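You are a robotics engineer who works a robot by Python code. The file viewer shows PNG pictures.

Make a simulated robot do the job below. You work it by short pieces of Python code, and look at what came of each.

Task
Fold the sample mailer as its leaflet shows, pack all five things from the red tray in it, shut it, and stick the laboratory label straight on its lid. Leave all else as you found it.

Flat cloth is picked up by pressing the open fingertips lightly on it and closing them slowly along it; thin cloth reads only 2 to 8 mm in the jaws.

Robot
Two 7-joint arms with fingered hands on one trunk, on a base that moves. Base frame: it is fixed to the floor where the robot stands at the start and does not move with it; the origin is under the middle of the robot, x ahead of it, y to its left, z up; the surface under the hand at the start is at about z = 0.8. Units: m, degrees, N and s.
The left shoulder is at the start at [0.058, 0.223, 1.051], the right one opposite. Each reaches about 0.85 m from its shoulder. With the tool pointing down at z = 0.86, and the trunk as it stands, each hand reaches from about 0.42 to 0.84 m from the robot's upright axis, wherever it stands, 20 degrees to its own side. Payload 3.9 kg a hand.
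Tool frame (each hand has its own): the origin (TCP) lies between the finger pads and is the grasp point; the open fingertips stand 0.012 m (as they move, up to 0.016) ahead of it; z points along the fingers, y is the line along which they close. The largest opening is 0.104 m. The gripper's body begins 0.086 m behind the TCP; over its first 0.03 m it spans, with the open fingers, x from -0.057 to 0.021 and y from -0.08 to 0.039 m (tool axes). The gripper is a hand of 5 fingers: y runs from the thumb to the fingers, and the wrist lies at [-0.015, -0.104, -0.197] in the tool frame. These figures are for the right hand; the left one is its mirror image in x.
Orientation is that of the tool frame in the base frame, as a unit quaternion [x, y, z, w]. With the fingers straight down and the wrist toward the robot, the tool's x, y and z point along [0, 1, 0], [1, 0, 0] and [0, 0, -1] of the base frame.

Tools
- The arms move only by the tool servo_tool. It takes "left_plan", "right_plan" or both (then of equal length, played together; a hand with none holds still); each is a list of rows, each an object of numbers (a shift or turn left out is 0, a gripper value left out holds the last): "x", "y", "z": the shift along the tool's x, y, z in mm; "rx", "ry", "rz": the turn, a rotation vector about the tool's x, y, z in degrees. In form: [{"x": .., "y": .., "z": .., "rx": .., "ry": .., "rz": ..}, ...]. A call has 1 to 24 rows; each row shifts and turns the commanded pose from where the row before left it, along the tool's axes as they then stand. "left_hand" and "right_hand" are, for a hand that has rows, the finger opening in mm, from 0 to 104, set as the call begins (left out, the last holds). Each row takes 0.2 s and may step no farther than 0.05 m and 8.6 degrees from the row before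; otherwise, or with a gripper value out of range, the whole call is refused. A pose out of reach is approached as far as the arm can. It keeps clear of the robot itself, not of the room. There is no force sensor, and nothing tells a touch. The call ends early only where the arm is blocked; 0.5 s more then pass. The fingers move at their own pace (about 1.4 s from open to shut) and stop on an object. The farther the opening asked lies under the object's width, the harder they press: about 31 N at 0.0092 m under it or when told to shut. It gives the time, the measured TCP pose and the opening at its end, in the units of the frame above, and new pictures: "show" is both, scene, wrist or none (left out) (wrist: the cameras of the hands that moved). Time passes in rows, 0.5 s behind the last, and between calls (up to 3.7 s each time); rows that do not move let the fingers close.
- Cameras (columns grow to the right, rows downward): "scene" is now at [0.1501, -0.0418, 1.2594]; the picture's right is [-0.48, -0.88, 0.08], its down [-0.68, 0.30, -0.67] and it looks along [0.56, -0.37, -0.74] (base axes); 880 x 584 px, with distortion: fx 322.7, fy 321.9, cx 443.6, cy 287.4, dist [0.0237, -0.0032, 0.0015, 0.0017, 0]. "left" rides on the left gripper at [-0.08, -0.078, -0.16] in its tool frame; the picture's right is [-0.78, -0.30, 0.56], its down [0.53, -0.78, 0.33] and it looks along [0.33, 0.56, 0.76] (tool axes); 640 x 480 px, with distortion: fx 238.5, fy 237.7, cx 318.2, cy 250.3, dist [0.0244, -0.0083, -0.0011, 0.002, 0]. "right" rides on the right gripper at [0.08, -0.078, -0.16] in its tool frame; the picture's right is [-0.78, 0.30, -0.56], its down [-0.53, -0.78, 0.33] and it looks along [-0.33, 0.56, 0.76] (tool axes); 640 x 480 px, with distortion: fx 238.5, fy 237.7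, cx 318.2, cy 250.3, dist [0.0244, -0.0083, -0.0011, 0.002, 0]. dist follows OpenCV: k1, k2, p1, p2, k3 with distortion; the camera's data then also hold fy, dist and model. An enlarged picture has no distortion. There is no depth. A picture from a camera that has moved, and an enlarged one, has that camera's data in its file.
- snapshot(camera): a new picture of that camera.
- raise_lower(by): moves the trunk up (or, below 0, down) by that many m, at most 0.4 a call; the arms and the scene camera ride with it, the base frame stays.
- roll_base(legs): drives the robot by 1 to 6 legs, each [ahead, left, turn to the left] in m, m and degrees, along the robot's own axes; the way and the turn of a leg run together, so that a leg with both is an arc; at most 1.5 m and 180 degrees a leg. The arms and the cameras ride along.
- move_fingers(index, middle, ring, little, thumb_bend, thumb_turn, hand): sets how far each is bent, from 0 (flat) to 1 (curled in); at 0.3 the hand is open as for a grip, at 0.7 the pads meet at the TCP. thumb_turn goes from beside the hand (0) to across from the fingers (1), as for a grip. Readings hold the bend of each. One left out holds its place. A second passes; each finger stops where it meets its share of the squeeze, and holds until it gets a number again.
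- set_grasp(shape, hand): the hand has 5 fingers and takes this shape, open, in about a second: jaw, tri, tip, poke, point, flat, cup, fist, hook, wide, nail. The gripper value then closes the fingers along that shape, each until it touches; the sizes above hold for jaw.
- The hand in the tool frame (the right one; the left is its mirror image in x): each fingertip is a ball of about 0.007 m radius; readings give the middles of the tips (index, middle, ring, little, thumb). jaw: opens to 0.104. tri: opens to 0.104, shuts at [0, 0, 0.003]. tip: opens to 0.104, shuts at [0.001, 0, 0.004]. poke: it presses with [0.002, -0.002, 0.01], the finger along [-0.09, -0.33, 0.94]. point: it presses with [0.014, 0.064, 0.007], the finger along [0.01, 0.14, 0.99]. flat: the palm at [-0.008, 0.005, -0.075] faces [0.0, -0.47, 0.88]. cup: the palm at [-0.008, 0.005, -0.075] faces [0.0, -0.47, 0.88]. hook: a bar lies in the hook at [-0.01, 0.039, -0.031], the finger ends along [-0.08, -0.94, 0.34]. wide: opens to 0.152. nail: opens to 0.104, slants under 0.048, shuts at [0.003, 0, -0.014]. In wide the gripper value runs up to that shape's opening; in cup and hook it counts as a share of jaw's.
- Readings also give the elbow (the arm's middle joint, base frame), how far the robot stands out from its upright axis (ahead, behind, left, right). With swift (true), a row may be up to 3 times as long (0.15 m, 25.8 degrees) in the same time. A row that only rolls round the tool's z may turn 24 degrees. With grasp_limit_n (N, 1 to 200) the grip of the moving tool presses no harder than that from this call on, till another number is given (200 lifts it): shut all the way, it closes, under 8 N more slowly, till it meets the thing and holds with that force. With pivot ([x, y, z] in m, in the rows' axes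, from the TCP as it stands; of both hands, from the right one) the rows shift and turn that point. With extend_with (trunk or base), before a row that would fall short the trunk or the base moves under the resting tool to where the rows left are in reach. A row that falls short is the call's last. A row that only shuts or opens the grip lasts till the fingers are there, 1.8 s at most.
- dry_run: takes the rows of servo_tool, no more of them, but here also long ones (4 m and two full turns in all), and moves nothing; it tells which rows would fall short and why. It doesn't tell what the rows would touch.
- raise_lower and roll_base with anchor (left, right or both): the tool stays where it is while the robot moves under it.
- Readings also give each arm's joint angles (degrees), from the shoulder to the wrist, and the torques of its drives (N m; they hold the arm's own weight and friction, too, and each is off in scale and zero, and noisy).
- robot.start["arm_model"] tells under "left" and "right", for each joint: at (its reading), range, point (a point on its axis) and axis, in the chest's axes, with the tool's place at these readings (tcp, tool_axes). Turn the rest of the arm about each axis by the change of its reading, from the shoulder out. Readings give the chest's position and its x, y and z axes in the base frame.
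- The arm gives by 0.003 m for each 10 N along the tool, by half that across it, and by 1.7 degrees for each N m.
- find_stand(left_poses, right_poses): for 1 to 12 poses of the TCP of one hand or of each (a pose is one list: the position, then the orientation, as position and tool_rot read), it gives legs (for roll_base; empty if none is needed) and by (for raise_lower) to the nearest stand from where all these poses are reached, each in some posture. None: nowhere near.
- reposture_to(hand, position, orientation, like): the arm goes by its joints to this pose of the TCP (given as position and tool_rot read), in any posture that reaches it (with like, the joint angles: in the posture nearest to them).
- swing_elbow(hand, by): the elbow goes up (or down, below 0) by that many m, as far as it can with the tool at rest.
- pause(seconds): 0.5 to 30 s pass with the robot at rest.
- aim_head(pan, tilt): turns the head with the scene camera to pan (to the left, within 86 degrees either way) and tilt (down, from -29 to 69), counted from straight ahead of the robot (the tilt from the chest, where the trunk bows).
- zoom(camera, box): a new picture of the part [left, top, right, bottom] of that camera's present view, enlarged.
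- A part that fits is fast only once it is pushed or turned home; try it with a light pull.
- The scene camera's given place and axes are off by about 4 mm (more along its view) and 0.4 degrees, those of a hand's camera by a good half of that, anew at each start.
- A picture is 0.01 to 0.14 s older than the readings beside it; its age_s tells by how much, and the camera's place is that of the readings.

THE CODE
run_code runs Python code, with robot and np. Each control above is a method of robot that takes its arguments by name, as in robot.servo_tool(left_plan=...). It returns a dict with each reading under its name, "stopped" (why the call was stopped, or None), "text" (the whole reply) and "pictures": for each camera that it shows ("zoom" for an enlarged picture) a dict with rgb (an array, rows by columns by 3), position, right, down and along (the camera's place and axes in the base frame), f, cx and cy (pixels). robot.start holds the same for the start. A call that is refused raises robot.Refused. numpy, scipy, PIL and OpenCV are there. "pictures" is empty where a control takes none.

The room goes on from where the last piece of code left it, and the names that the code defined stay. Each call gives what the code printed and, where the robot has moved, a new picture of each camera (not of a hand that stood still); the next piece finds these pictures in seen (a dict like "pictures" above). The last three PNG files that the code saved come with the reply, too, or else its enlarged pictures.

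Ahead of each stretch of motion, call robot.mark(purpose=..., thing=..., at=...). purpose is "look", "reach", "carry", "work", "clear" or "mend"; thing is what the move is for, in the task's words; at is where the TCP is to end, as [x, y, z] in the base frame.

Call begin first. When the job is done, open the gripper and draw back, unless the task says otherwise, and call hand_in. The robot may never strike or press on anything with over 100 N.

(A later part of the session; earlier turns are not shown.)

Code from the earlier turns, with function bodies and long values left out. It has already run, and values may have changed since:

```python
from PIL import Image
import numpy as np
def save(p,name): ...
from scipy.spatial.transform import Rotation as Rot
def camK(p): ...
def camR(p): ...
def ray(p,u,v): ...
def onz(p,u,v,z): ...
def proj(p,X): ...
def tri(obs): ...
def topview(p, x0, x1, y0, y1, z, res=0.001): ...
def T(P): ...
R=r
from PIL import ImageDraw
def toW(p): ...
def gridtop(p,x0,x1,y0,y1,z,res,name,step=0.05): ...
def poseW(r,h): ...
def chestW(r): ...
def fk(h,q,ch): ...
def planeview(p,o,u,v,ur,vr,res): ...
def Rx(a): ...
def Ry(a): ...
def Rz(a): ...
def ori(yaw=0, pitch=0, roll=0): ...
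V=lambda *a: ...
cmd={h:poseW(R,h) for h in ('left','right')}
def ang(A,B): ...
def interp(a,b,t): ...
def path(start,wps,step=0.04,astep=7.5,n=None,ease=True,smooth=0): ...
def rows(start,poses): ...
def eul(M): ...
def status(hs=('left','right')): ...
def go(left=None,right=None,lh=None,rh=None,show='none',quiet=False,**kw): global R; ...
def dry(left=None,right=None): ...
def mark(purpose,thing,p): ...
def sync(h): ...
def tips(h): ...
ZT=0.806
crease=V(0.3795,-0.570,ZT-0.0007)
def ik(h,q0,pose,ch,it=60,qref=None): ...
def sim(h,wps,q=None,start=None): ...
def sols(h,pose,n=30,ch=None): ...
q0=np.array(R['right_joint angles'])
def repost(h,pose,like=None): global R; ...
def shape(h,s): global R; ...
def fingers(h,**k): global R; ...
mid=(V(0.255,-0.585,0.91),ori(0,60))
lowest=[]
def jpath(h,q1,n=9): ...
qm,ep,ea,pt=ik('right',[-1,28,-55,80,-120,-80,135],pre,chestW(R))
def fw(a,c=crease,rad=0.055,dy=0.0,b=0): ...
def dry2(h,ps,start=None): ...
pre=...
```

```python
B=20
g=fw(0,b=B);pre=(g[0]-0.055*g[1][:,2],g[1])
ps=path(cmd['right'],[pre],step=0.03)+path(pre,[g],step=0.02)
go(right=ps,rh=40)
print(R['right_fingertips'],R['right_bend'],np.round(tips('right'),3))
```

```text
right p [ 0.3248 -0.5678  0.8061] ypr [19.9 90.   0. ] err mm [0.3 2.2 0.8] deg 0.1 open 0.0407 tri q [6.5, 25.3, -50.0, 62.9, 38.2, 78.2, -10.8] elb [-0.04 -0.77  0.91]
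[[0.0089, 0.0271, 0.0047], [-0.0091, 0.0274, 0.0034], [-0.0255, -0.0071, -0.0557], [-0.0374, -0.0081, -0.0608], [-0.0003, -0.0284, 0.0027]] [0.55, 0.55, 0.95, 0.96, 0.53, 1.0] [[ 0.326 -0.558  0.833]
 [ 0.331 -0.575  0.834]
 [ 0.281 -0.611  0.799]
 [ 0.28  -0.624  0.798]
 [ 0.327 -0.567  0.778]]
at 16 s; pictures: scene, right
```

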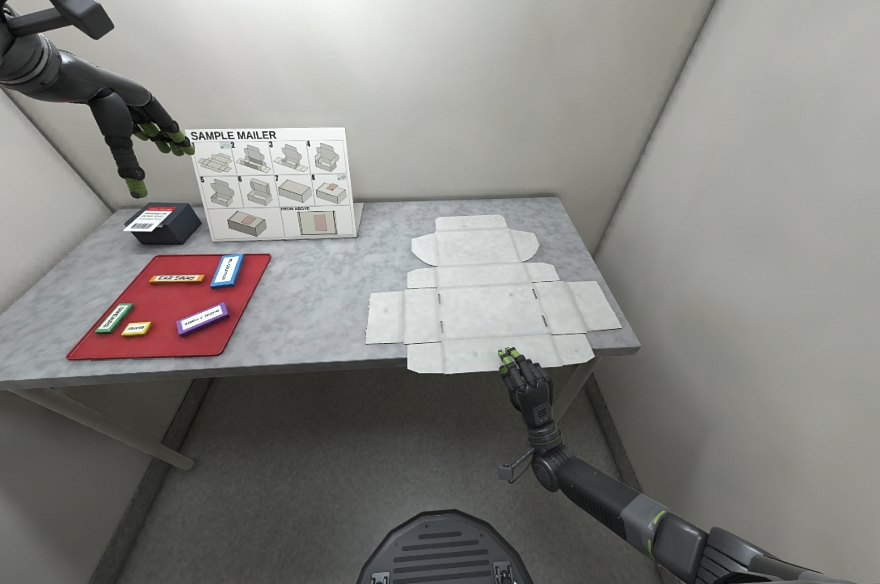

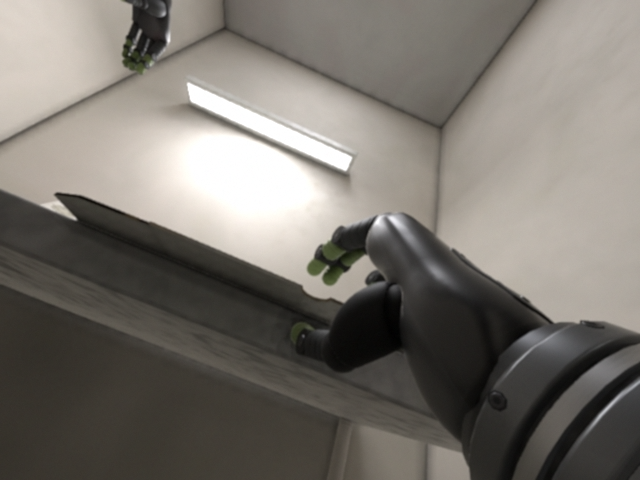

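```python
def H(Rm=np.eye(3),t=(0,0,0)):
    A=np.eye(4);A[:3,:3]=Rm;A[:3,3]=t;return A
def hinge(p,axis,a):
    Rm=Rot.from_rotvec(np.array(axis,float)*np.radians(a)).as_matrix();p=np.array(p,float);return H(Rm,p-Rm@p)
XC,YC=82.5,127.5
def panels(s):
    g=lambda k:s.get(k,0)
    B_=H(Rz(s['yaw'])@Ry(g('pit'))@Rx(g('rol')),np.array([s['x'],s['y'],s.get('z',ZT)])*1000)
    out={}
    def add(n,A,pts): out[n]=(A,np.array([[x,y,0,1] for x,y in pts],float))
    add('base',B_,[(-XC,-YC),(-XC,YC),(XC,YC),(XC,-YC)])
    F=B_@hinge((-XC,0,0),(0,1,0),g('F'));add('F',F,[(-XC,125),(-162.5,125),(-162.5,10),(-152,0),(-162.5,-10),(-162.5,-125),(-XC,-125)])
    K=B_@hinge((XC,0,0),(0,-1,0),g('K'));add('K',K,[(XC,125),(162.5,125),(162.5,-125),(XC,-125)])
    L=K@hinge((163,0,0),(0,-1,0),g('L'));add('L',L,[(163,117.5),(322.5,117.5),(322.5,-117.5),(163,-117.5)])
    Tk=L@hinge((322.5,0,0),(0,-1,0),g('T'));add('T',Tk,[(322.5,112.5),(382,112.5),(394,107),(399,95),(399,-95),(394,-107),(382,-112.5),(322.5,-112.5)])
    for n,m in (('l',1),('r',-1)):
        for c in (43.3,-43.3): add('slot%s%d'%(n,c>0),B_,[(c-16.5,m*119.6),(c+16.5,m*119.6),(c+16.5,m*124),(c-16.5,m*124)])
        add('eF'+n,F@hinge((0,m*125,0),(m,0,0),g('eF'+n)),[(-86,m*125),(-86,m*197),(-89,m*201.5),(-145,m*201.5),(-157.5,m*177),(-160.5,m*125)])
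        add('eK'+n,K@hinge((0,m*125,0),(m,0,0),g('eK'+n)),[(86,m*125),(86,m*197),(89,m*201.5),(145,m*201.5),(157.5,m*177),(160.5,m*125)])
        O=B_@hinge((0,m*YC,0),(m,0,0),g('O'+n));add('O'+n,O,[(-82.7,m*YC),(-82.7,m*209.2),(82.7,m*209.2),(82.7,m*YC)])
        S=O@hinge((0,m*209.2,0),(m,0,0),g('I'+n)/2);add('S'+n,S,[(-79,m*209.2),(-79,m*215.5),(79,m*215.5),(79,m*209.2)])
        I=S@hinge((0,m*215.5,0),(m,0,0),g('I'+n)/2);add('I'+n,I,[(-79,m*215.5),(-75.7,m*294.7),(-59,m*294.7),(-58,m*298),(-29,m*298),(-28,m*294.7),(28,m*294.7),(29,m*298),(58,m*298),(59,m*294.7),(75.7,m*294.7),(79,m*215.5)])
        add('f'+n,L@hinge((0,m*117.5,0),(m,0,0),g('f'+n)),[(165,m*117.5),(168,m*133),(178,m*149),(200,m*168),(234.7,m*188.7),(292.7,m*188.7),(314,m*117.5)])
    return out
def bp(s,n,x,y,z=0): return (panels(s)[n][0]@V(x,y,z,1))[:3]/1000
def overlay(p,s,name=None,only=None):
    im=Image.fromarray(p['rgb']).convert('RGB');d=ImageDraw.Draw(im);q=toW(p)
    for n,(A,pts) in panels(s).items():
        if only and n not in only: continue
        X=(pts@A.T)[:,:3]/1000;X=np.vstack([X,X[:1]])
        X=np.vstack([np.linspace(a,b,6) for a,b in zip(X[:-1],X[1:])])
        if (((X-q['position'])@q['along'])<0.02).any(): continue
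        d.line([tuple(u) for u in proj(q,X)],fill=(255,0,0),width=1)
    if name: im.save(name)
    return im
from scipy.optimize import least_squares
def fit(s,free,obs):
    def f(v):
        t=dict(s);t.update(zip(free,v));P=panels(t)
        return np.concatenate([proj(toW(p),(P[n][0]@V(x,y,0,1))[:3]/1000)[0]-V(u,w) for p,n,x,y,u,w in obs])
    r=least_squares(f,[s.get(k,0) for k in free],x_scale=[0.001 if k in 'xyz' else 1 for k in free])
    t=dict(s);t.update({k:round(float(v),4 if k in 'xyz' else 1) for k,v in zip(free,r.x)});print(t,'res',np.round(r.fun,1));return t
def Z(box,cam='scene',name=None):
    z=robot.zoom(camera=cam,box=[int(b) for b in box])['pictures']['zoom']
    if name: save(z,name)
    return z
st=dict(x=0.4624,y=-0.5694,yaw=0.6)
z=Z([350,200,650,398],name='z1.png');overlay(z,st,'z2.png')
```

```text
at 16 s; pictures: z1.png, z2.png
```

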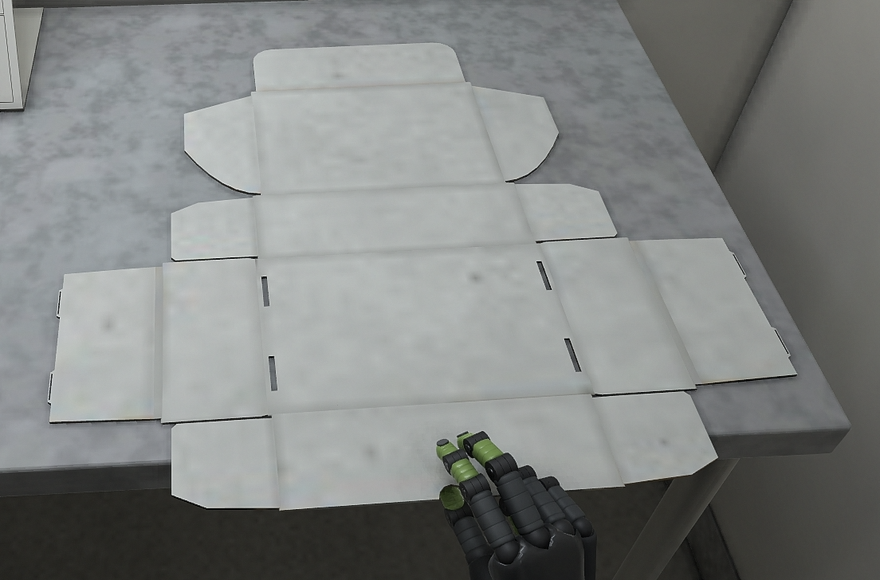

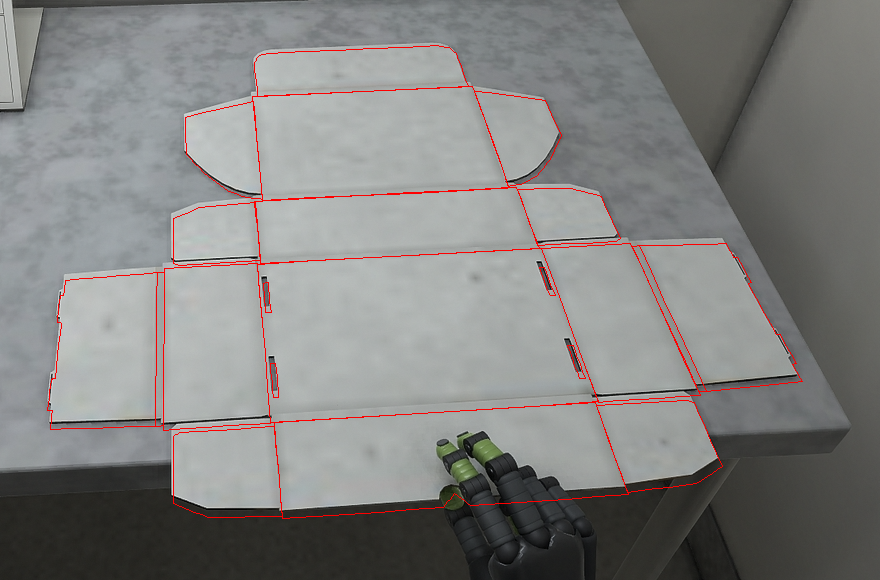

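```python
st=fit(st,['x','y','yaw'],[(z,'Il',-75.7,294.7,50,421),(z,'Ir',-75.7,-294.7,796,374),(z,'Il',75.7,294.7,65,274),(z,'Ir',75.7,-294.7,723,238),(z,'fl',292.7,188.7,184,113)])
crease=V(st['x']-0.0825,-0.570,0.8053);rad=crease[0]-0.3245
mark('work','front wall of the sample mailer',fw(90,crease,rad,b=B)[0])
go(right=[cmd['right']],rh=0,grasp_limit_n=25)
print(R['right_fingertips'])
go(right=path(cmd['right'],[fw(a,crease,rad,b=B) for a in range(10,71,10)],astep=6))
z=Z([350,200,650,398],name='z1.png')
```

```text
{'x': 0.4698, 'y': -0.5683, 'yaw': 0.6} res [-0.3  0.1  0.9  0.  -0.   0.  -1.1 -0.   0.5 -0.3]
right p [ 0.3245 -0.5674  0.8065] ypr [19.8 89.9 -0.1] err mm [-0.   2.6  1.2] deg 0.2 open 0.0 tri q [6.4, 25.3, -50.0, 63.1, 38.2, 78.2, -10.9] elb [-0.04 -0.77  0.91]
[[0.0087, 0.0021, 0.0033], [-0.0091, 0.0016, 0.003], [-0.0246, -0.0074, -0.0632], [-0.0361, -0.0078, -0.0688], [-0.0001, -0.0104, 0.0021]]
right p [ 0.3687 -0.5715  0.8657] ypr [ 7.2 21.4 18.9] err mm [ 2.9 -1.5  1.4] deg 0.3 open 0.0 tri q [89.6, 49.1, -133.8, 117.6, 163.3, 49.3, -41.5] elb [ 0.14 -0.88  1.19]
at 23 s; pictures: scene, right, z1.png
```

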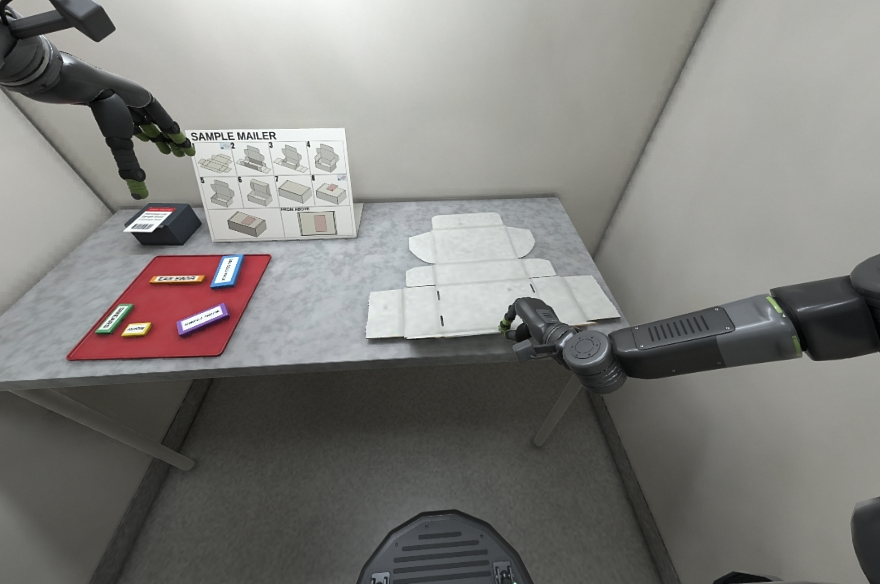

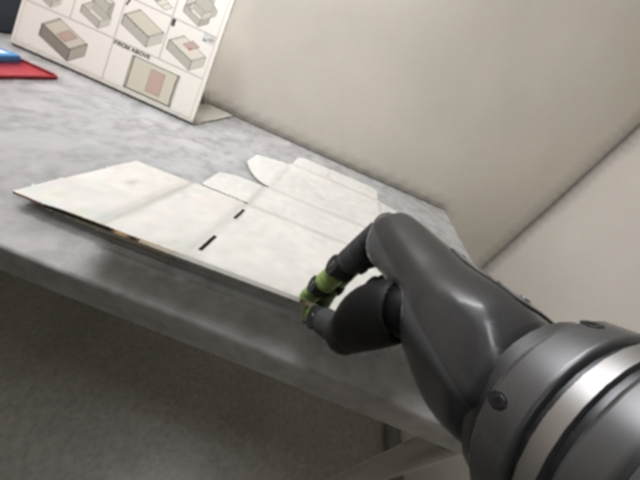

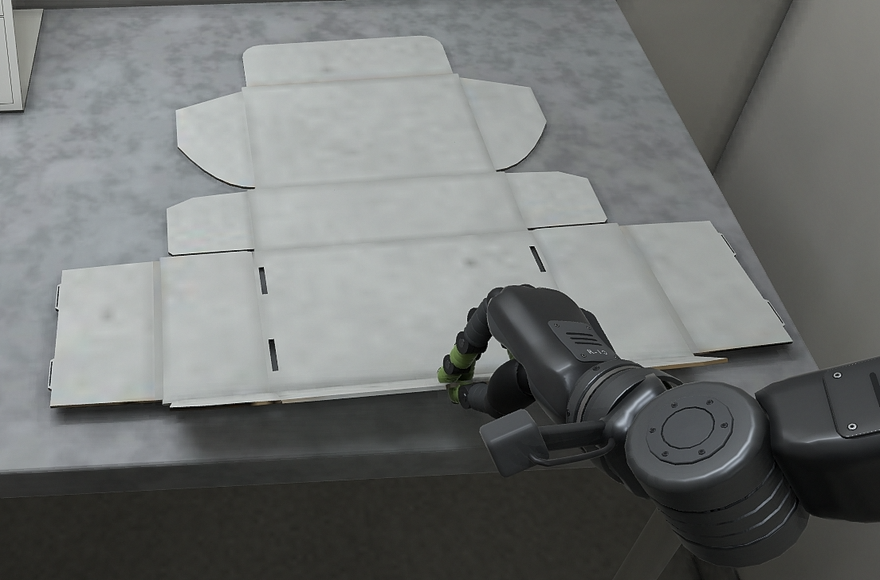

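```python
zr=Z([0,130,400,330],'right','z1.png')
hr=seen['right']
o=[(z,'Il',-75.7,294.7,50,406),(z,'Ir',-75.7,-294.7,791,341),(z,'Il',75.7,294.7,63,270),(z,'Ir',75.7,-294.7,709,221),(z,'base',43.3,121.8,263.5,280.5),(z,'base',-43.3,121.8,273.5,355),(z,'base',43.3,-121.8,537,259),
(hr,'base',43.3,121.8,239,213.5),(hr,'base',-43.3,121.8,208,242.5),(hr,'Il',-75.7,294.7,13,191),(hr,'Il',75.7,294.7,135,161),(z,'F',-162.5,125,281,402),(z,'eFl',-145,201.5,171,406),(z,'eFr',-145,-201.5,727,359)]
st=fit(dict(st,F=45),['x','y','z','yaw','pit','rol','F'],o)
print(np.round(tips('right'),4),R['right_fingertips'],R['right_bend'])
print(bp(st,'base',-82.5,0),bp(st,'base',82.5,0),bp(st,'F',-162.5,0))
```

```text
{'x': 0.483, 'y': -0.5679, 'yaw': 2.5, 'F': 48.6, 'z': 0.8126, 'pit': 4.6, 'rol': -0.0} res [ 0.2  3.3  1.   1.  -1.2  2.8 -0.6  0.1 -1.3  1.8 -0.7  2.3 -0.2  0.7
  2.7 -3.   3.6 -3.7  2.9 -3.9  2.9 -3.2  0.5 -1.8 -0.9  3.2 -0.4 -0.8]
[[ 0.3684 -0.5659  0.8647]
 [ 0.3743 -0.5789  0.8609]
 [ 0.3472 -0.6173  0.9135]
 [ 0.3454 -0.6307  0.9137]
 [ 0.3593 -0.5728  0.8597]] [[0.005, -0.0006, 0.0027], [-0.0091, 0.0036, 0.0035], [-0.0249, -0.0037, -0.0649], [-0.0372, -0.0053, -0.0702], [-0.002, -0.0109, 0.0018]] [0.71, 0.71, 1.0, 1.0, 0.67, 1.0]
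[ 0.40084401 -0.57148701  0.81921641] [ 0.56515599 -0.56431299  0.80598359] [ 0.35296773 -0.57357733  0.88327492]
at 23 s; pictures: z1.png
```

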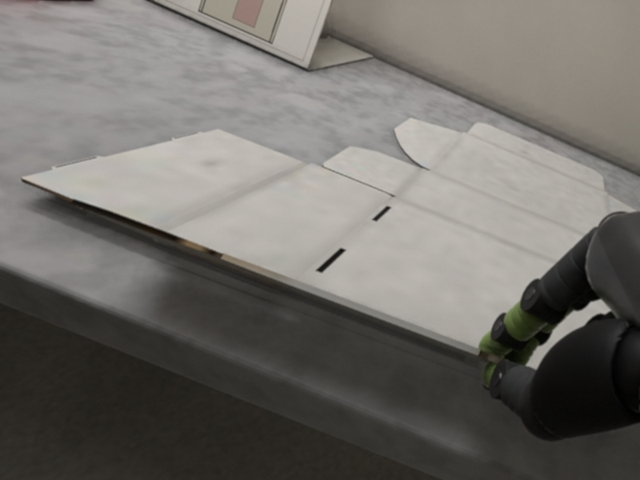

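```python
def fw2(aw,ah,c,rad=0.056,b=20): return (fw(aw,c,rad)[0],fw(ah,c,rad,b=b)[1])
c2=V(0.400,-0.5715,0.8053)
ps=[fw2(aw,ah,c2) for aw,ah in ((70,85),(90,100),(105,115),(120,130),(135,145))]
print(dry2('right',ps))
sim('right',ps)
print(R['right_joint torques'])
hold=(V(0.51,-0.46,0.818),ori(-45,0))
print(dry2('left',[(V(0.50,-0.30,1.0),ori(-30,0)),hold]))
sim('left',[(V(0.50,-0.30,1.0),ori(-30,0)),hold])
```

```text
right hand would fall short: row 1, 2, 3, 4, 5 (row 1: joint 3, 5 at its end (1 is at the shoulder); short by 0.012 m and 12.0 degrees; the last pose is in reach with the trunk moved by -0.15 m; with 
[ 0.381 -0.572  0.858] [ 1.8  5.3 19.9] q [ 110   33 -147  113  164   35  -22] err 101 17 elb [ 0.19 -0.81  1.29] wr [ 0.27 -0.62  1.06]
[ 0.4   -0.572  0.861] [ -3.6 -10.6  19.7] q [ 121   21 -147  105  164   10    5] err 191 22 elb [ 0.19 -0.74  1.35] wr [ 0.32 -0.57  1.14]
[ 0.414 -0.572  0.859] [ -8.7 -26.4  18.1] q [ 101   32 -135   82  114  -32   47] err 0 0 elb [ 0.2  -0.8   1.25] wr [ 0.4  -0.65  1.07]
[ 0.428 -0.572  0.854] [-13.2 -41.8  15.2] q [  88   27 -117   58  120  -59   34] err 0 0 elb [ 0.21 -0.77  1.19] wr [ 0.46 -0.65  1.06]
[ 0.44  -0.572  0.845] [-16.6 -56.7  11.3] q [  75    2 -104    2  121  -90   12] err 7 0 elb [ 0.23 -0.63  1.12] wr [ 0.52 -0.65  1.04]
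[12.1, -0.51, 3.76, 1.2, -0.33, 0.18, 0.11]
every row is in reach
[ 0.5 -0.3  1. ] [-30.  -0.   0.] q [ 68  27 -54  81  57 -73  12] err 0 0 elb [ 0.19 -0.06  1.11] wr [ 0.42 -0.23  1.2 ]
[ 0.51  -0.46   0.818] [-45.  -0.   0.] q [ 61   1 -63  45  56 -49 -10] err 0 0 elb [ 0.2  -0.2   1.05] wr [ 0.45 -0.38  1.02]
at 23 s; pictures: scene
```

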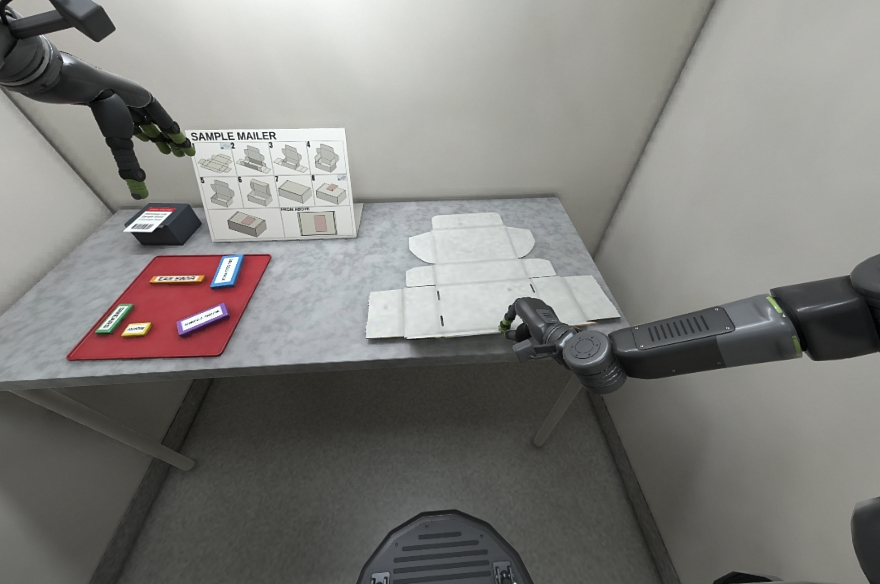

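```python
p0,Mh=cmd['right']
tgt=(p0+V(-0.075,0.15,0.05),Mh)
ps=path(cmd['right'],[(p0+V(-0.03,0.06,0.012),Mh),tgt],step=0.018,smooth=2)
print(dry2('right',ps))
sim('right',[tgt])
```

```text
right hand would fall short: row 3, 4, 5, 6, 7, 8, 9, 10, 11 (row 3: joint 3, 5 at its end (1 is at the shoulder); short by 0.018 m and 0.0 degrees; another posture of the arm reaches the last pose; w
[ 0.291 -0.42   0.914] [ 7.1 21.2 18.7] q [ 47  34 -83 130 164  80 -84] err 35 9 elb [ 0.12 -0.8   1.02] wr [ 0.13 -0.5   1.05]
at 23 s; pictures: scene
```

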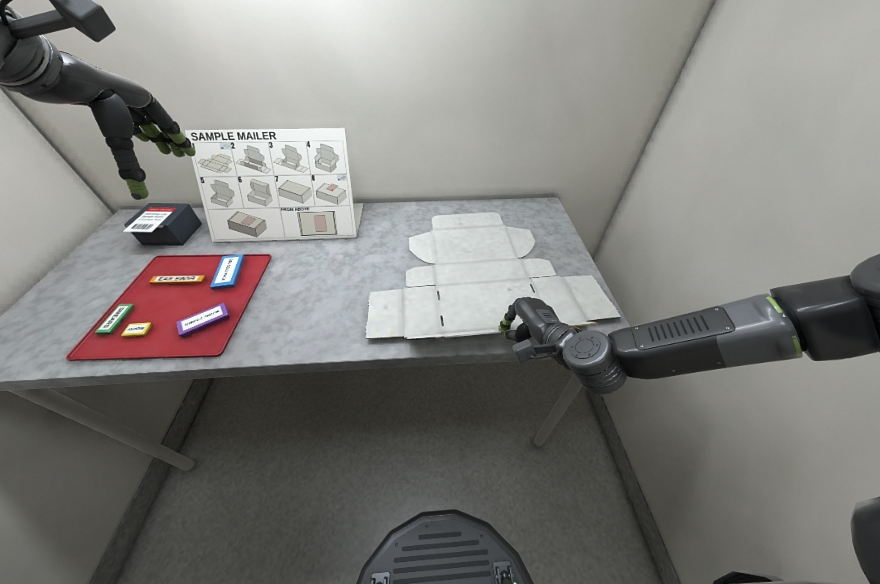

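```python
for ah in (60,55,50,45,40):
    Mt=fw(ah,b=20)[1]
    tgt=(p0+V(-0.085,0.15,0.035),Mt)
    ps=path(cmd['right'],[(p0+V(-0.035,0.05,0.005),interp((p0,Mh),tgt,0.6)[1]),tgt],step=0.018,astep=4,smooth=2)
    print(ah,len(ps),dry2('right',ps))
```

```text
60 11 every row is in reach
55 11 every row is in reach
50 11 every row is in reach
45 12 every row is in reach
40 12 every row is in reach
at 23 s; pictures: scene
```

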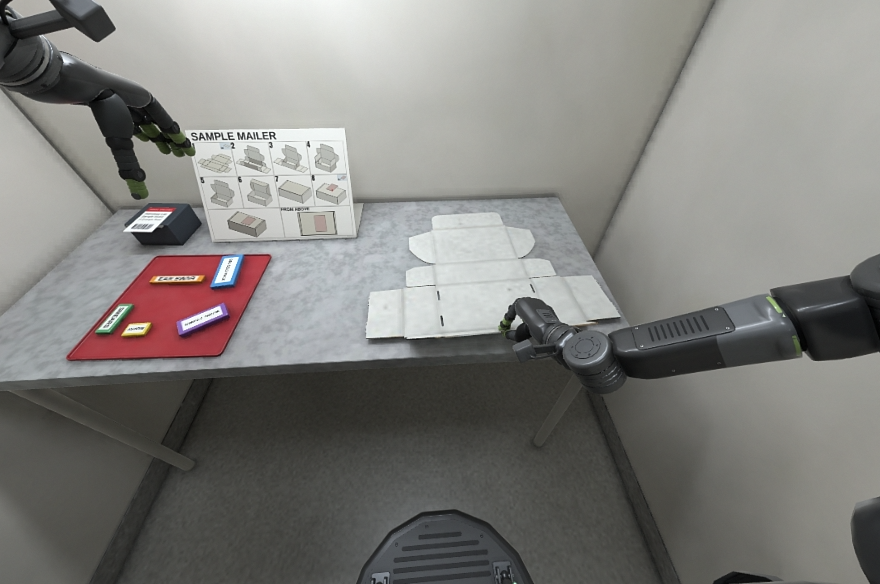

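```python
Mt=fw(42,b=20)[1]
tgt=(p0+V(-0.085,0.15,0.035),Mt)
ps=path(cmd['right'],[(p0+V(-0.035,0.05,0.005),interp((p0,Mh),tgt,0.6)[1]),tgt],step=0.016,astep=4,smooth=2)
mark('carry','sample mailer',tgt[0])
go(right=ps)
z=Z([280,200,600,411],name='z1.png')
print(R['right_fingertips'])
```

```text
right p [ 0.2818 -0.4184  0.8985] ypr [15.  49.8 13. ] err mm [ 1.   1.6 -0.8] deg 0.3 open 0.0 tri q [59.1, 27.1, -119.5, 121.6, 134.7, 93.6, -59.9] elb [ 0.16 -0.78  1.05]
[[0.0102, 0.0022, 0.004], [-0.009, 0.0013, 0.0033], [-0.0249, -0.0037, -0.0649], [-0.0372, -0.0053, -0.0702], [0.0011, -0.0105, 0.0019]]
at 26 s; pictures: scene, right, z1.png
```

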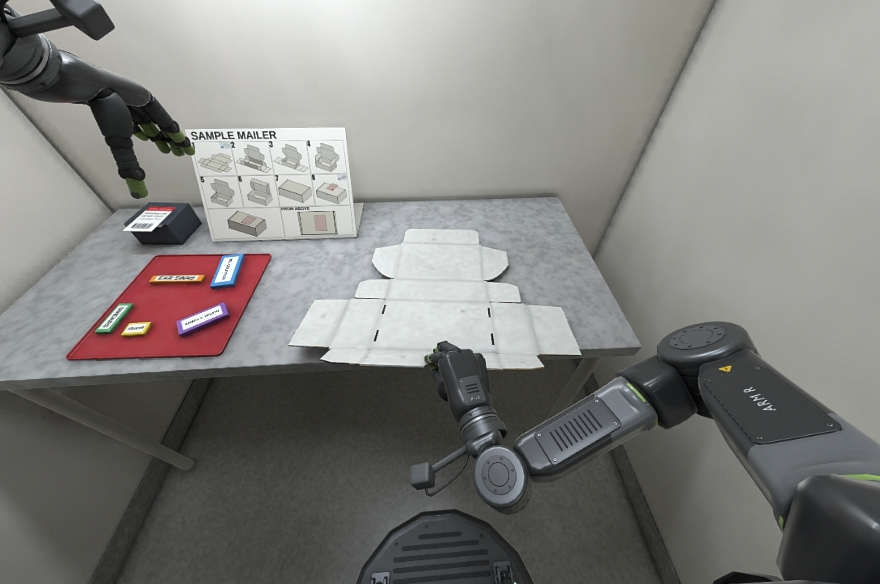

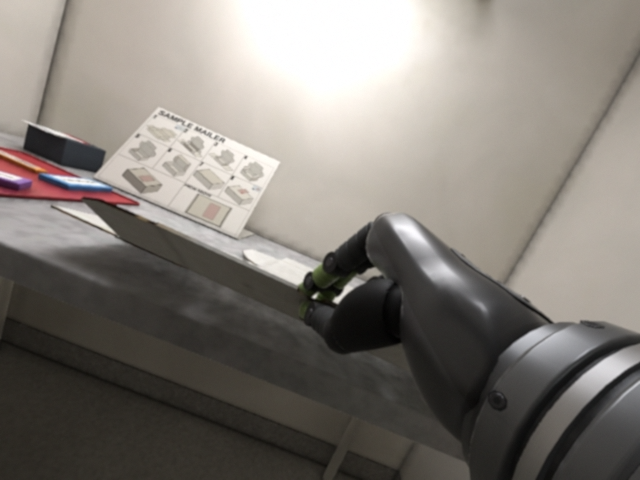

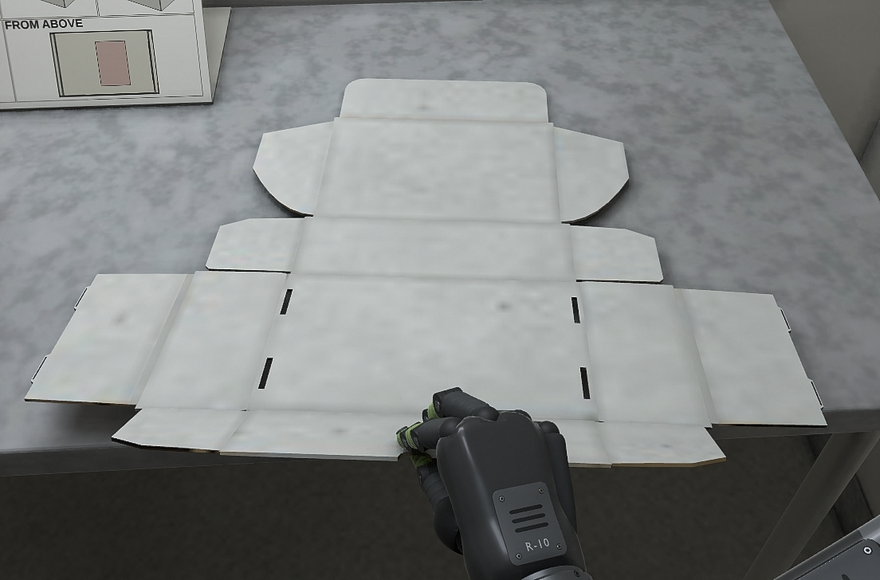

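```python
sl=robot.snapshot(camera='left')['pictures']['left'];save(sl,'z1.png')
zl=Z([380,100,640,400],'left','z2.png')
hr=seen['right']
```

```text
at 26 s; pictures: z1.png, z2.png
```

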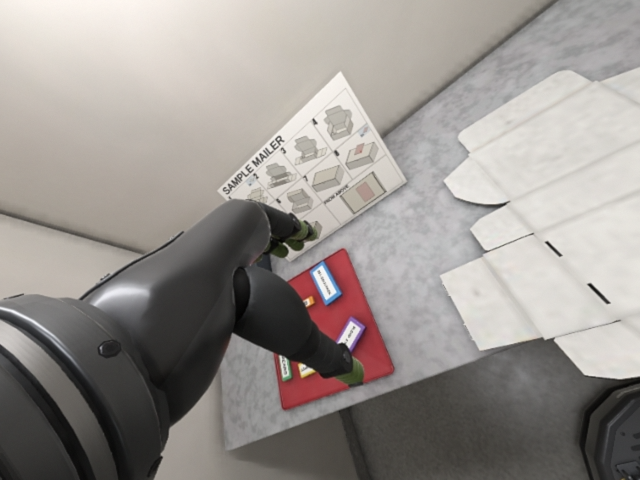

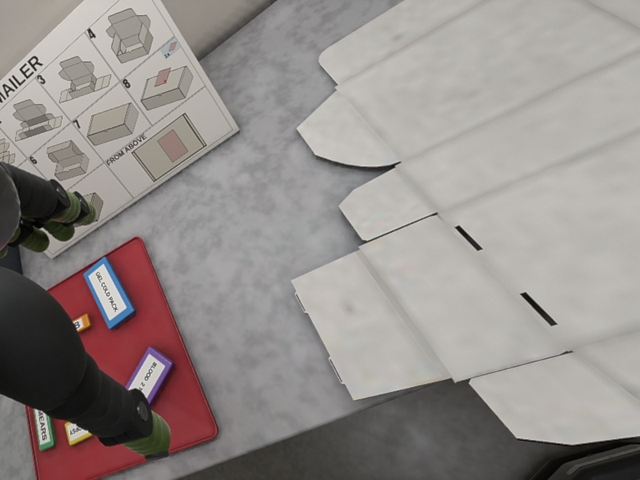

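```python
def triW(obs):
    X,e=tri([(toW(p),u,v) for p,u,v in obs]);return np.round(X,4),np.round(np.array(e)*1000,1)
for k,o in {'IlF':[(z,25,399),(zl,354,400),(hr,51,206)],'IlB':[(z,97,274),(zl,292,281)],'BL':[(z,291,271),(zl,438,213)],'FL':[(z,247,409),(zl,571,351)],'earK0':[(z,206,268),(zl,363,241)],'earK1':[(z,219,226),(zl,339,205)],'lidh':[(z,313,215),(zl,401,162)],'flap':[(z,263,133),(zl,297,129)],'lidfront':[(z,335,118),(zl,336,87)],'earF':[(z,112,438),(zl,517,438),(hr,82,199)]}.items(): print(k,*triW(o))
```

```text
IlF [ 0.361  -0.1293  0.8543] [4.  2.1 2.6]
IlB [ 0.5037 -0.1466  0.8351] [1.4 1.4]
BL [ 0.4965 -0.3141  0.8341] [2.1 2.1]
FL [ 0.3362 -0.2962  0.8684] [1.6 1.6]
earK0 [ 0.5083 -0.2389  0.8307] [1.6 1.6]
earK1 [ 0.5632 -0.2446  0.8281] [0.4 0.4]
lidh [ 0.5745 -0.3295  0.8242] [1.7 1.7]
flap [ 0.7027 -0.2721  0.8195] [1.9 1.9]
lidfront [ 0.728  -0.3464  0.8159] [1. 1.]
earF [ 0.2972 -0.2164  0.8962] [4.5 2.4 3.2]
at 26 s; pictures: none, as the robot has not moved
```

```python
p0,Mh=cmd['right']
tgt=(V(0.285,-0.495,0.912),Rz(25)@Mh)
psR=path(cmd['right'],[tgt],step=0.012,astep=3)
print(len(psR),dry2('right',psR))
sim('right',[tgt])
def at(tip,off,M): return (np.array(tip)-M@np.array(off),M)
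def bx(s,X,Y,Zz): return V(s['x'],s['y'],ZT)+Rz(s['yaw'])@V(X,Y,Zz)/1000
s_=dict(x=0.407,y=-0.455,yaw=17)
offL=V(-0.016,0.104,-0.022)
Ml=ori(17-90,10)
Wl=[at(bx(s_,125,260,60),offL,Ml),at(bx(s_,125,210,10),offL,Ml),at(bx(s_,125,95,10),offL,Ml),at(bx(s_,120,95,45),offL,Ml),at(bx(s_,60,95,65),offL,Ml)]
print(dry2('left',Wl));sim('left',Wl)
```

```text
10 every row is in reach
[ 0.285 -0.495  0.912] [40.1 49.8 13.2] q [  64   58 -117  123  108   46  -37] err 0 0 elb [ 0.08 -0.9   1.12] wr [ 0.13 -0.66  0.95]
every row is in reach
[ 0.437 -0.071  0.826] [-73.  10.   0.] q [ 49  39 -34  45  98 -79 -88] err 0 0 elb [0.12 0.01 1.05] wr [0.41 0.06 1.  ]
[ 0.452 -0.119  0.776] [-73.  10.   0.] q [ 49  31 -36  37  96 -74 -92] err 0 0 elb [ 0.14 -0.03  1.03] wr [0.43 0.02 0.95]
[ 0.485 -0.229  0.776] [-73.  10.   0.] q [ 52  21 -40  36  91 -67 -85] err 0 0 elb [ 0.17 -0.09  1.03] wr [ 0.46 -0.09  0.95]
[ 0.48  -0.23   0.811] [-73.  10.   0.] q [ 51  25 -41  47  90 -68 -76] err 0 0 elb [ 0.16 -0.06  1.03] wr [ 0.45 -0.09  0.99]
[ 0.423 -0.248  0.831] [-73.  10.   0.] q [ 42  34 -41  73  88 -65 -61] err 0 0 elb [ 0.11 -0.02  1.01] wr [ 0.4  -0.11  1.01]
at 26 s; pictures: scene
```

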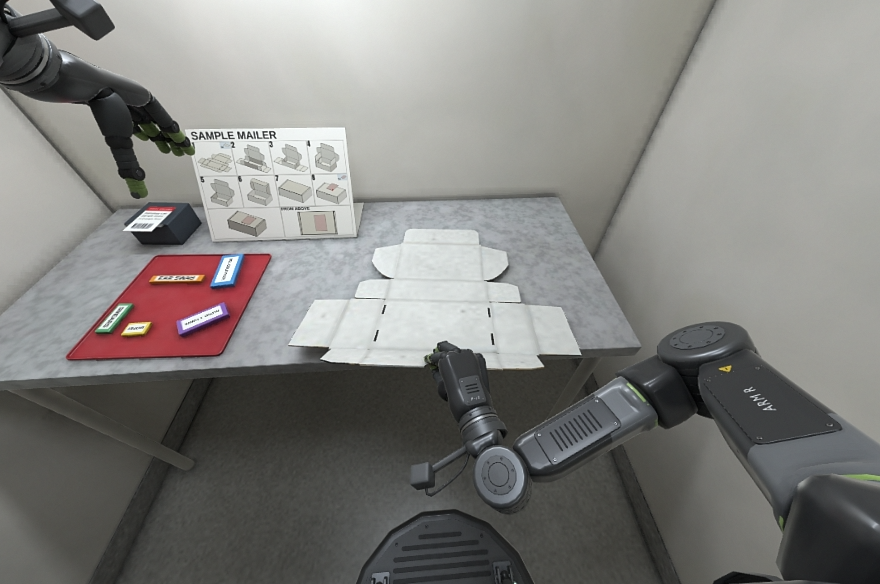

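```python
mark('reach','back wall of the sample mailer',Wl[2][0])
shape('left','flat')
offL=np.array(R['left_fingertips'][0])
hov=at(bx(s_,130,285,75),offL,Ml)
psL=path(cmd['left'],[(V(0.44,-0.06,1.0),ori(-45,5)),hov],step=0.035,astep=7,smooth=2)
psR=path(cmd['right'],[tgt],n=len(psL))
go(left=psL,right=psR)
z=Z([260,200,600,425],name='z1.png')
```

```text
left [0.03, 0.04, 0.05, 0.06, 0.33, 0.1] [[-10.0, 92.0, -19.0], [10.0, 102.0, -15.0], [32.0, 92.0, -18.0], [53.0, 72.0, -31.0], [-48.0, 52.0, -44.0]]
left p [ 0.4344 -0.0603  0.8482] ypr [-73.   10.1  -0. ] err mm [ 1.9 -2.5  1.8] deg 0.1 open 0.0003 flat q [47.9, 39.9, -27.9, 47.7, 93.9, -83.6, -86.2] elb [0.11 0.01 1.05]
right p [ 0.2862 -0.4958  0.9121] ypr [40.1 49.7 13.4] err mm [ 1.2 -0.8  0.1] deg 0.2 open 0.0 tri q [70.6, 56.1, -124.5, 123.0, 109.5, 50.2, -35.5] elb [ 0.1  -0.9   1.13]
at 30 s; pictures: scene, right, left, z1.png
```

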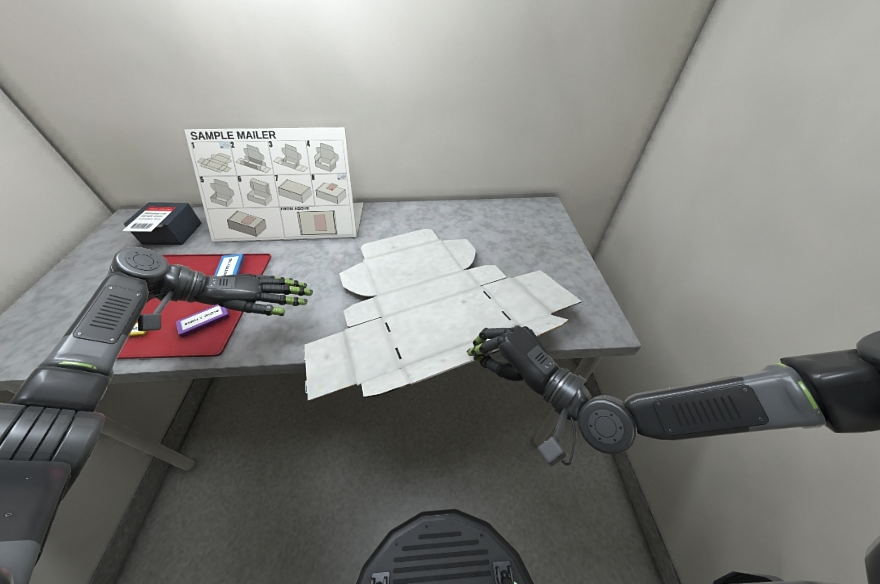

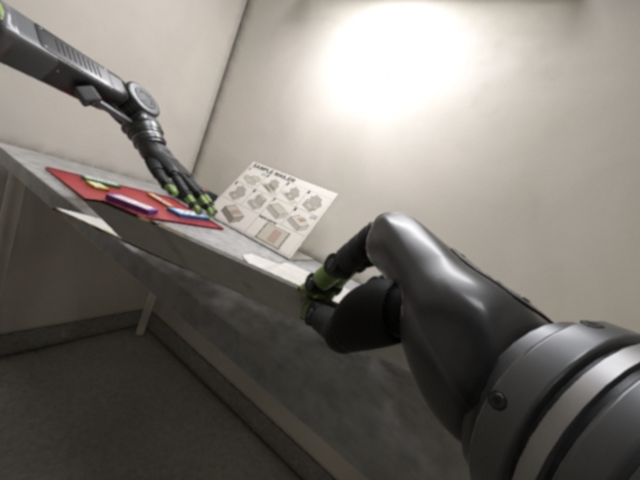

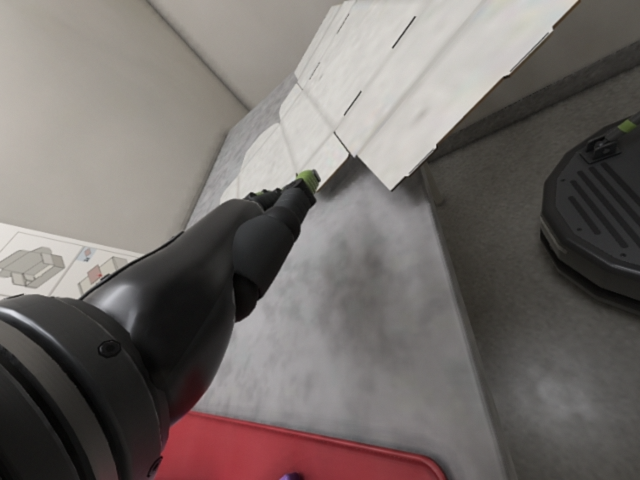

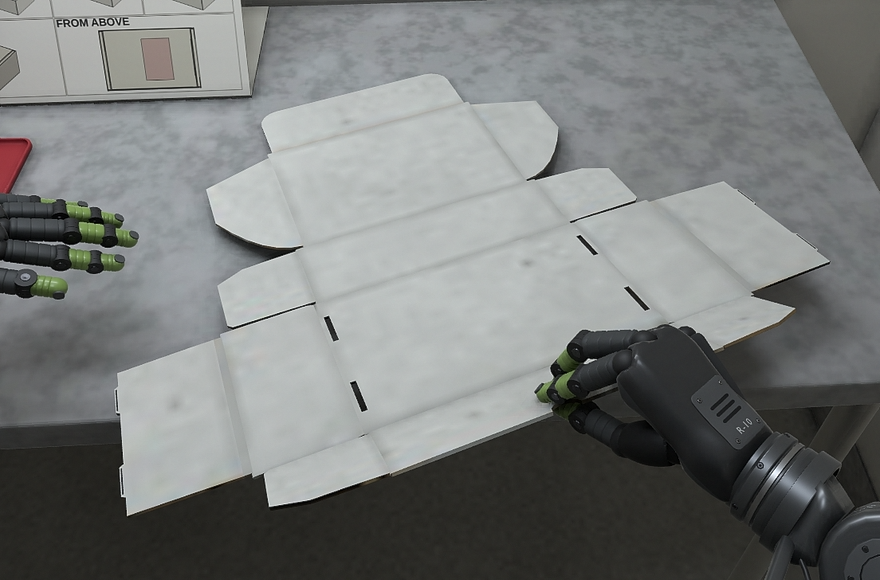

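```python
hl=seen['left'];hr=seen['right']
zl=Z([240,0,520,210],'left','z1.png')
o=[(z,'base',43.3,121.8,331.5,328.5),(z,'base',-43.3,121.8,359,396),(z,'base',43.3,-121.8,587.5,245),(z,'base',-43.3,-121.8,637,298),
(hl,'base',43.3,121.8,353,103.5),(hl,'base',-43.3,121.8,404,32),
(z,'Il',-75.7,294.7,127,515),(z,'Il',75.7,294.7,118,374),(hl,'Il',75.7,294.7,391,190),(z,'Ir',-75.7,-294.7,829,262),(z,'Ir',75.7,-294.7,724,182),
(z,'eKl',145,201.5,218,286),(z,'eKl',88,200,229,327),(z,'fl',292.7,188.7,207,189),(z,'fr',292.7,-188.7,537,101),(z,'L',322.5,117.5,268,154),(z,'L',322.5,-117.5,470,103),(z,'eFl',-145,201.5,269,506),(z,'eFr',-145,-201.5,794,309)]
st=fit(dict(x=0.41,y=-0.45,z=0.86,yaw=17,pit=12,F=30,K=5,L=2,Ol=-3,Or=-3),['x','y','z','yaw','pit','rol','F','K','L','Ol','Or'],o)
overlay(z,st,'z2.png')
for n,x,y in (('eKl',88,200),('eKl',145,201),('K',85,125),('K',162,125),('fl',200,168),('fl',234,188),('Il',75,294),('Ol',82,209),('T',399,0)): print(n,x,y,np.round(bp(st,n,x,y),3))
print(np.round(tips('left'),3))
```

```text
{'x': 0.4009, 'y': -0.4567, 'z': 0.8579, 'yaw': 19.0, 'pit': 14.1, 'F': 26.8, 'K': 6.2, 'L': 2.7, 'Ol': -1.2, 'Or': -0.9, 'rol': 0.1} res [-0.6  1.4 -0.8  0.8  0.   1.7  0.4  1.2 -4.2  0.4 -6.   1.5 -0.7  2.5
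 -0.2  2.3 -5.6 -0.5  2.5 -0.4  0.3  1.1 -0.4  0.3  1.   0.5 -1.3 -0.2
 -1.8 -0.1 -0.4  1.1 -1.6 -0.4 -0.4  0.3  2.7 -0.7]
eKl 88 200 [ 0.417 -0.24   0.837]
eKl 145 201 [ 0.47 -0.22  0.83]
K 85 125 [ 0.438 -0.312  0.838]
K 162 125 [ 0.51  -0.287  0.827]
fl 200 168 [ 0.532 -0.234  0.824]
fl 234 188 [ 0.558 -0.204  0.821]
Il 75 294 [ 0.373 -0.155  0.837]
Ol 82 209 [ 0.408 -0.233  0.837]
T 399 0 [ 0.774 -0.328  0.805]
[[ 0.448 -0.148  0.885]
 [ 0.474 -0.154  0.887]
 [ 0.494 -0.139  0.889]
 [ 0.505 -0.108  0.894]
 [ 0.409 -0.118  0.905]]
at 30 s; pictures: z1.png, z2.png
```

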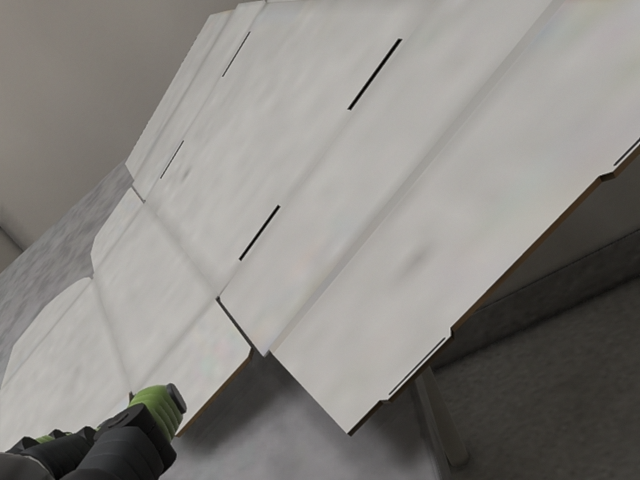

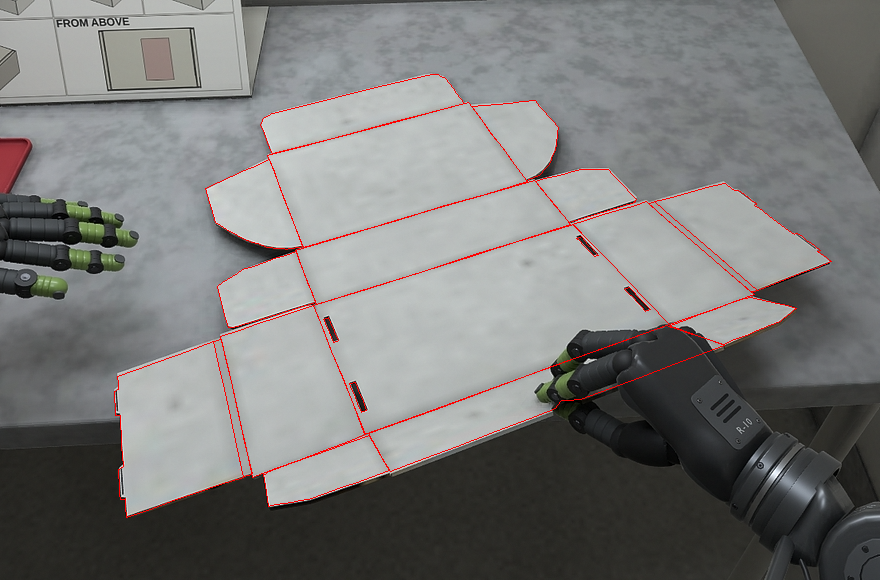

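```python
s_=dict(x=0.401,y=-0.4567,yaw=19)
Ml=Rz(19)@Ry(6)@ori(-90,20)
e1=at(bx(s_,138,235,14),offL,Ml);e2=at(bx(s_,138,205,10),offL,Ml);e3=at(bx(s_,138,105,10),offL,Ml)
print(np.round(e3[0]+np.array(R['left_fingertips'])@Ml.T,3))
psL=path(cmd['left'],[e1,e2,e3],step=0.018,astep=4,smooth=1)
print(dry2('left',psL))
p0,Mh=cmd['right']
psR=path(cmd['right'],[(p0+V(0.008,0.003,0.028),Mh)],n=5)
print(dry2('right',psR))
go(left=psL,right=psR)
z=Z([260,200,600,425],name='z1.png')
```

```text
[[ 0.496 -0.313  0.818]
 [ 0.522 -0.317  0.82 ]
 [ 0.541 -0.302  0.818]
 [ 0.551 -0.27   0.816]
 [ 0.456 -0.282  0.834]]
every row is in reach
every row is in reach
left p [ 0.4779 -0.235   0.7685] ypr [-71.   19.9  -5.8] err mm [1.6 0.  2.6] deg 0.2 open 0.0003 flat q [51.9, 16.6, -26.4, 24.2, 92.3, -72.5, -93.1] elb [ 0.17 -0.11  1.02]
right p [ 0.2937 -0.4912  0.9386] ypr [39.9 49.8 13.6] err mm [ 0.7  0.8 -1.4] deg 0.4 open 0.0 tri q [73.8, 57.3, -122.9, 126.3, 114.7, 48.0, -38.5] elb [ 0.1  -0.9   1.14]
at 34 s; pictures: scene, right, left, z1.png
```

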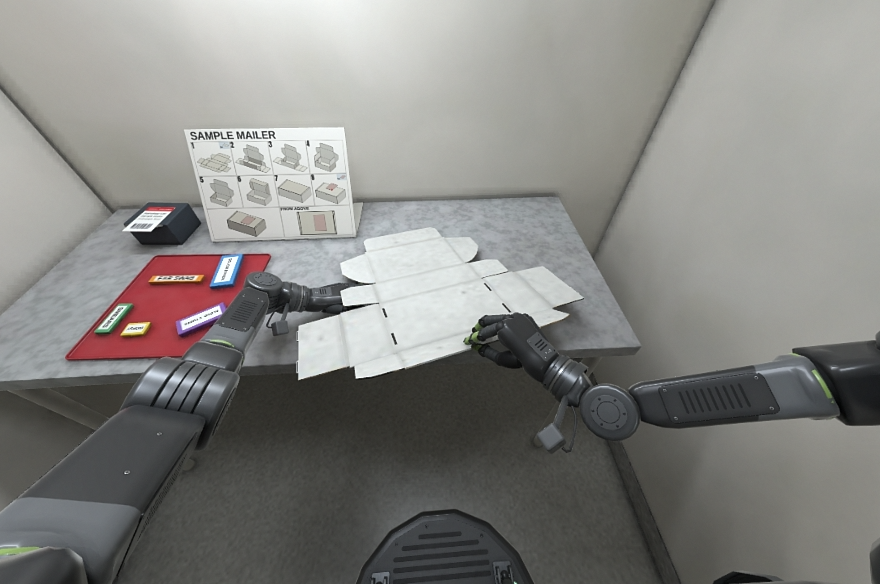

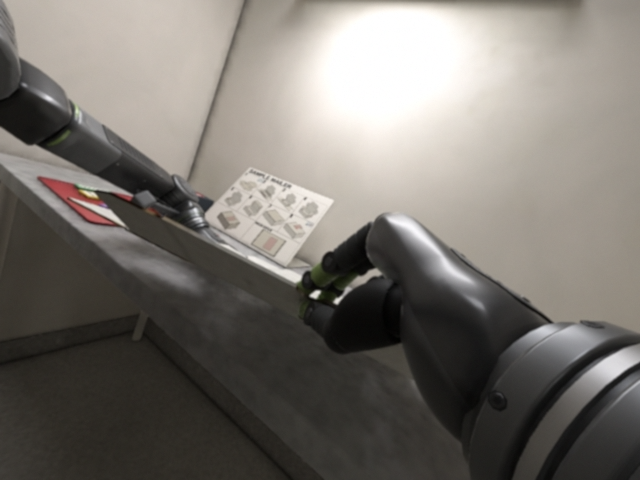

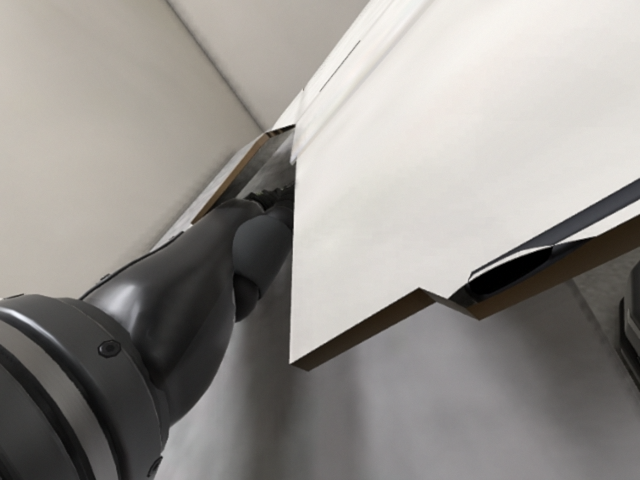

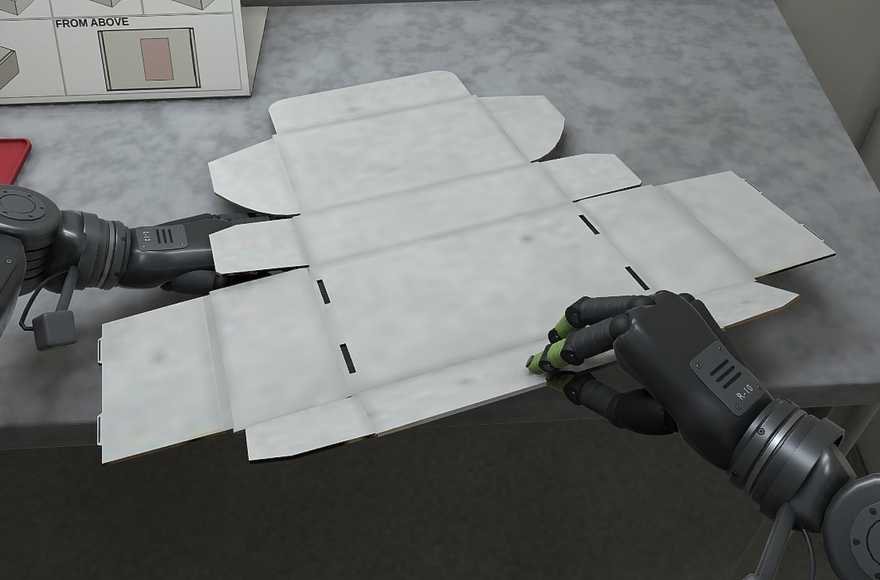

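```python
p0,Mh=cmd['right']
dn=(V(0.283,-0.495,0.840),Mh)
mark('carry','sample mailer',dn[0])
ps=path(cmd['right'],[dn],step=0.018)
print(dry2('right',ps))
go(right=ps)
z=Z([260,200,600,425],name='z1.png')
```

```text
every row is in reach
right p [ 0.2855 -0.4936  0.8411] ypr [40.3 50.3 13.2] err mm [2.5 1.4 1.1] deg 0.5 open 0.0 tri q [59.2, 50.1, -121.6, 110.5, 100.4, 53.9, -29.4] elb [ 0.1  -0.88  1.08]
at 36 s; pictures: scene, right, z1.png
```

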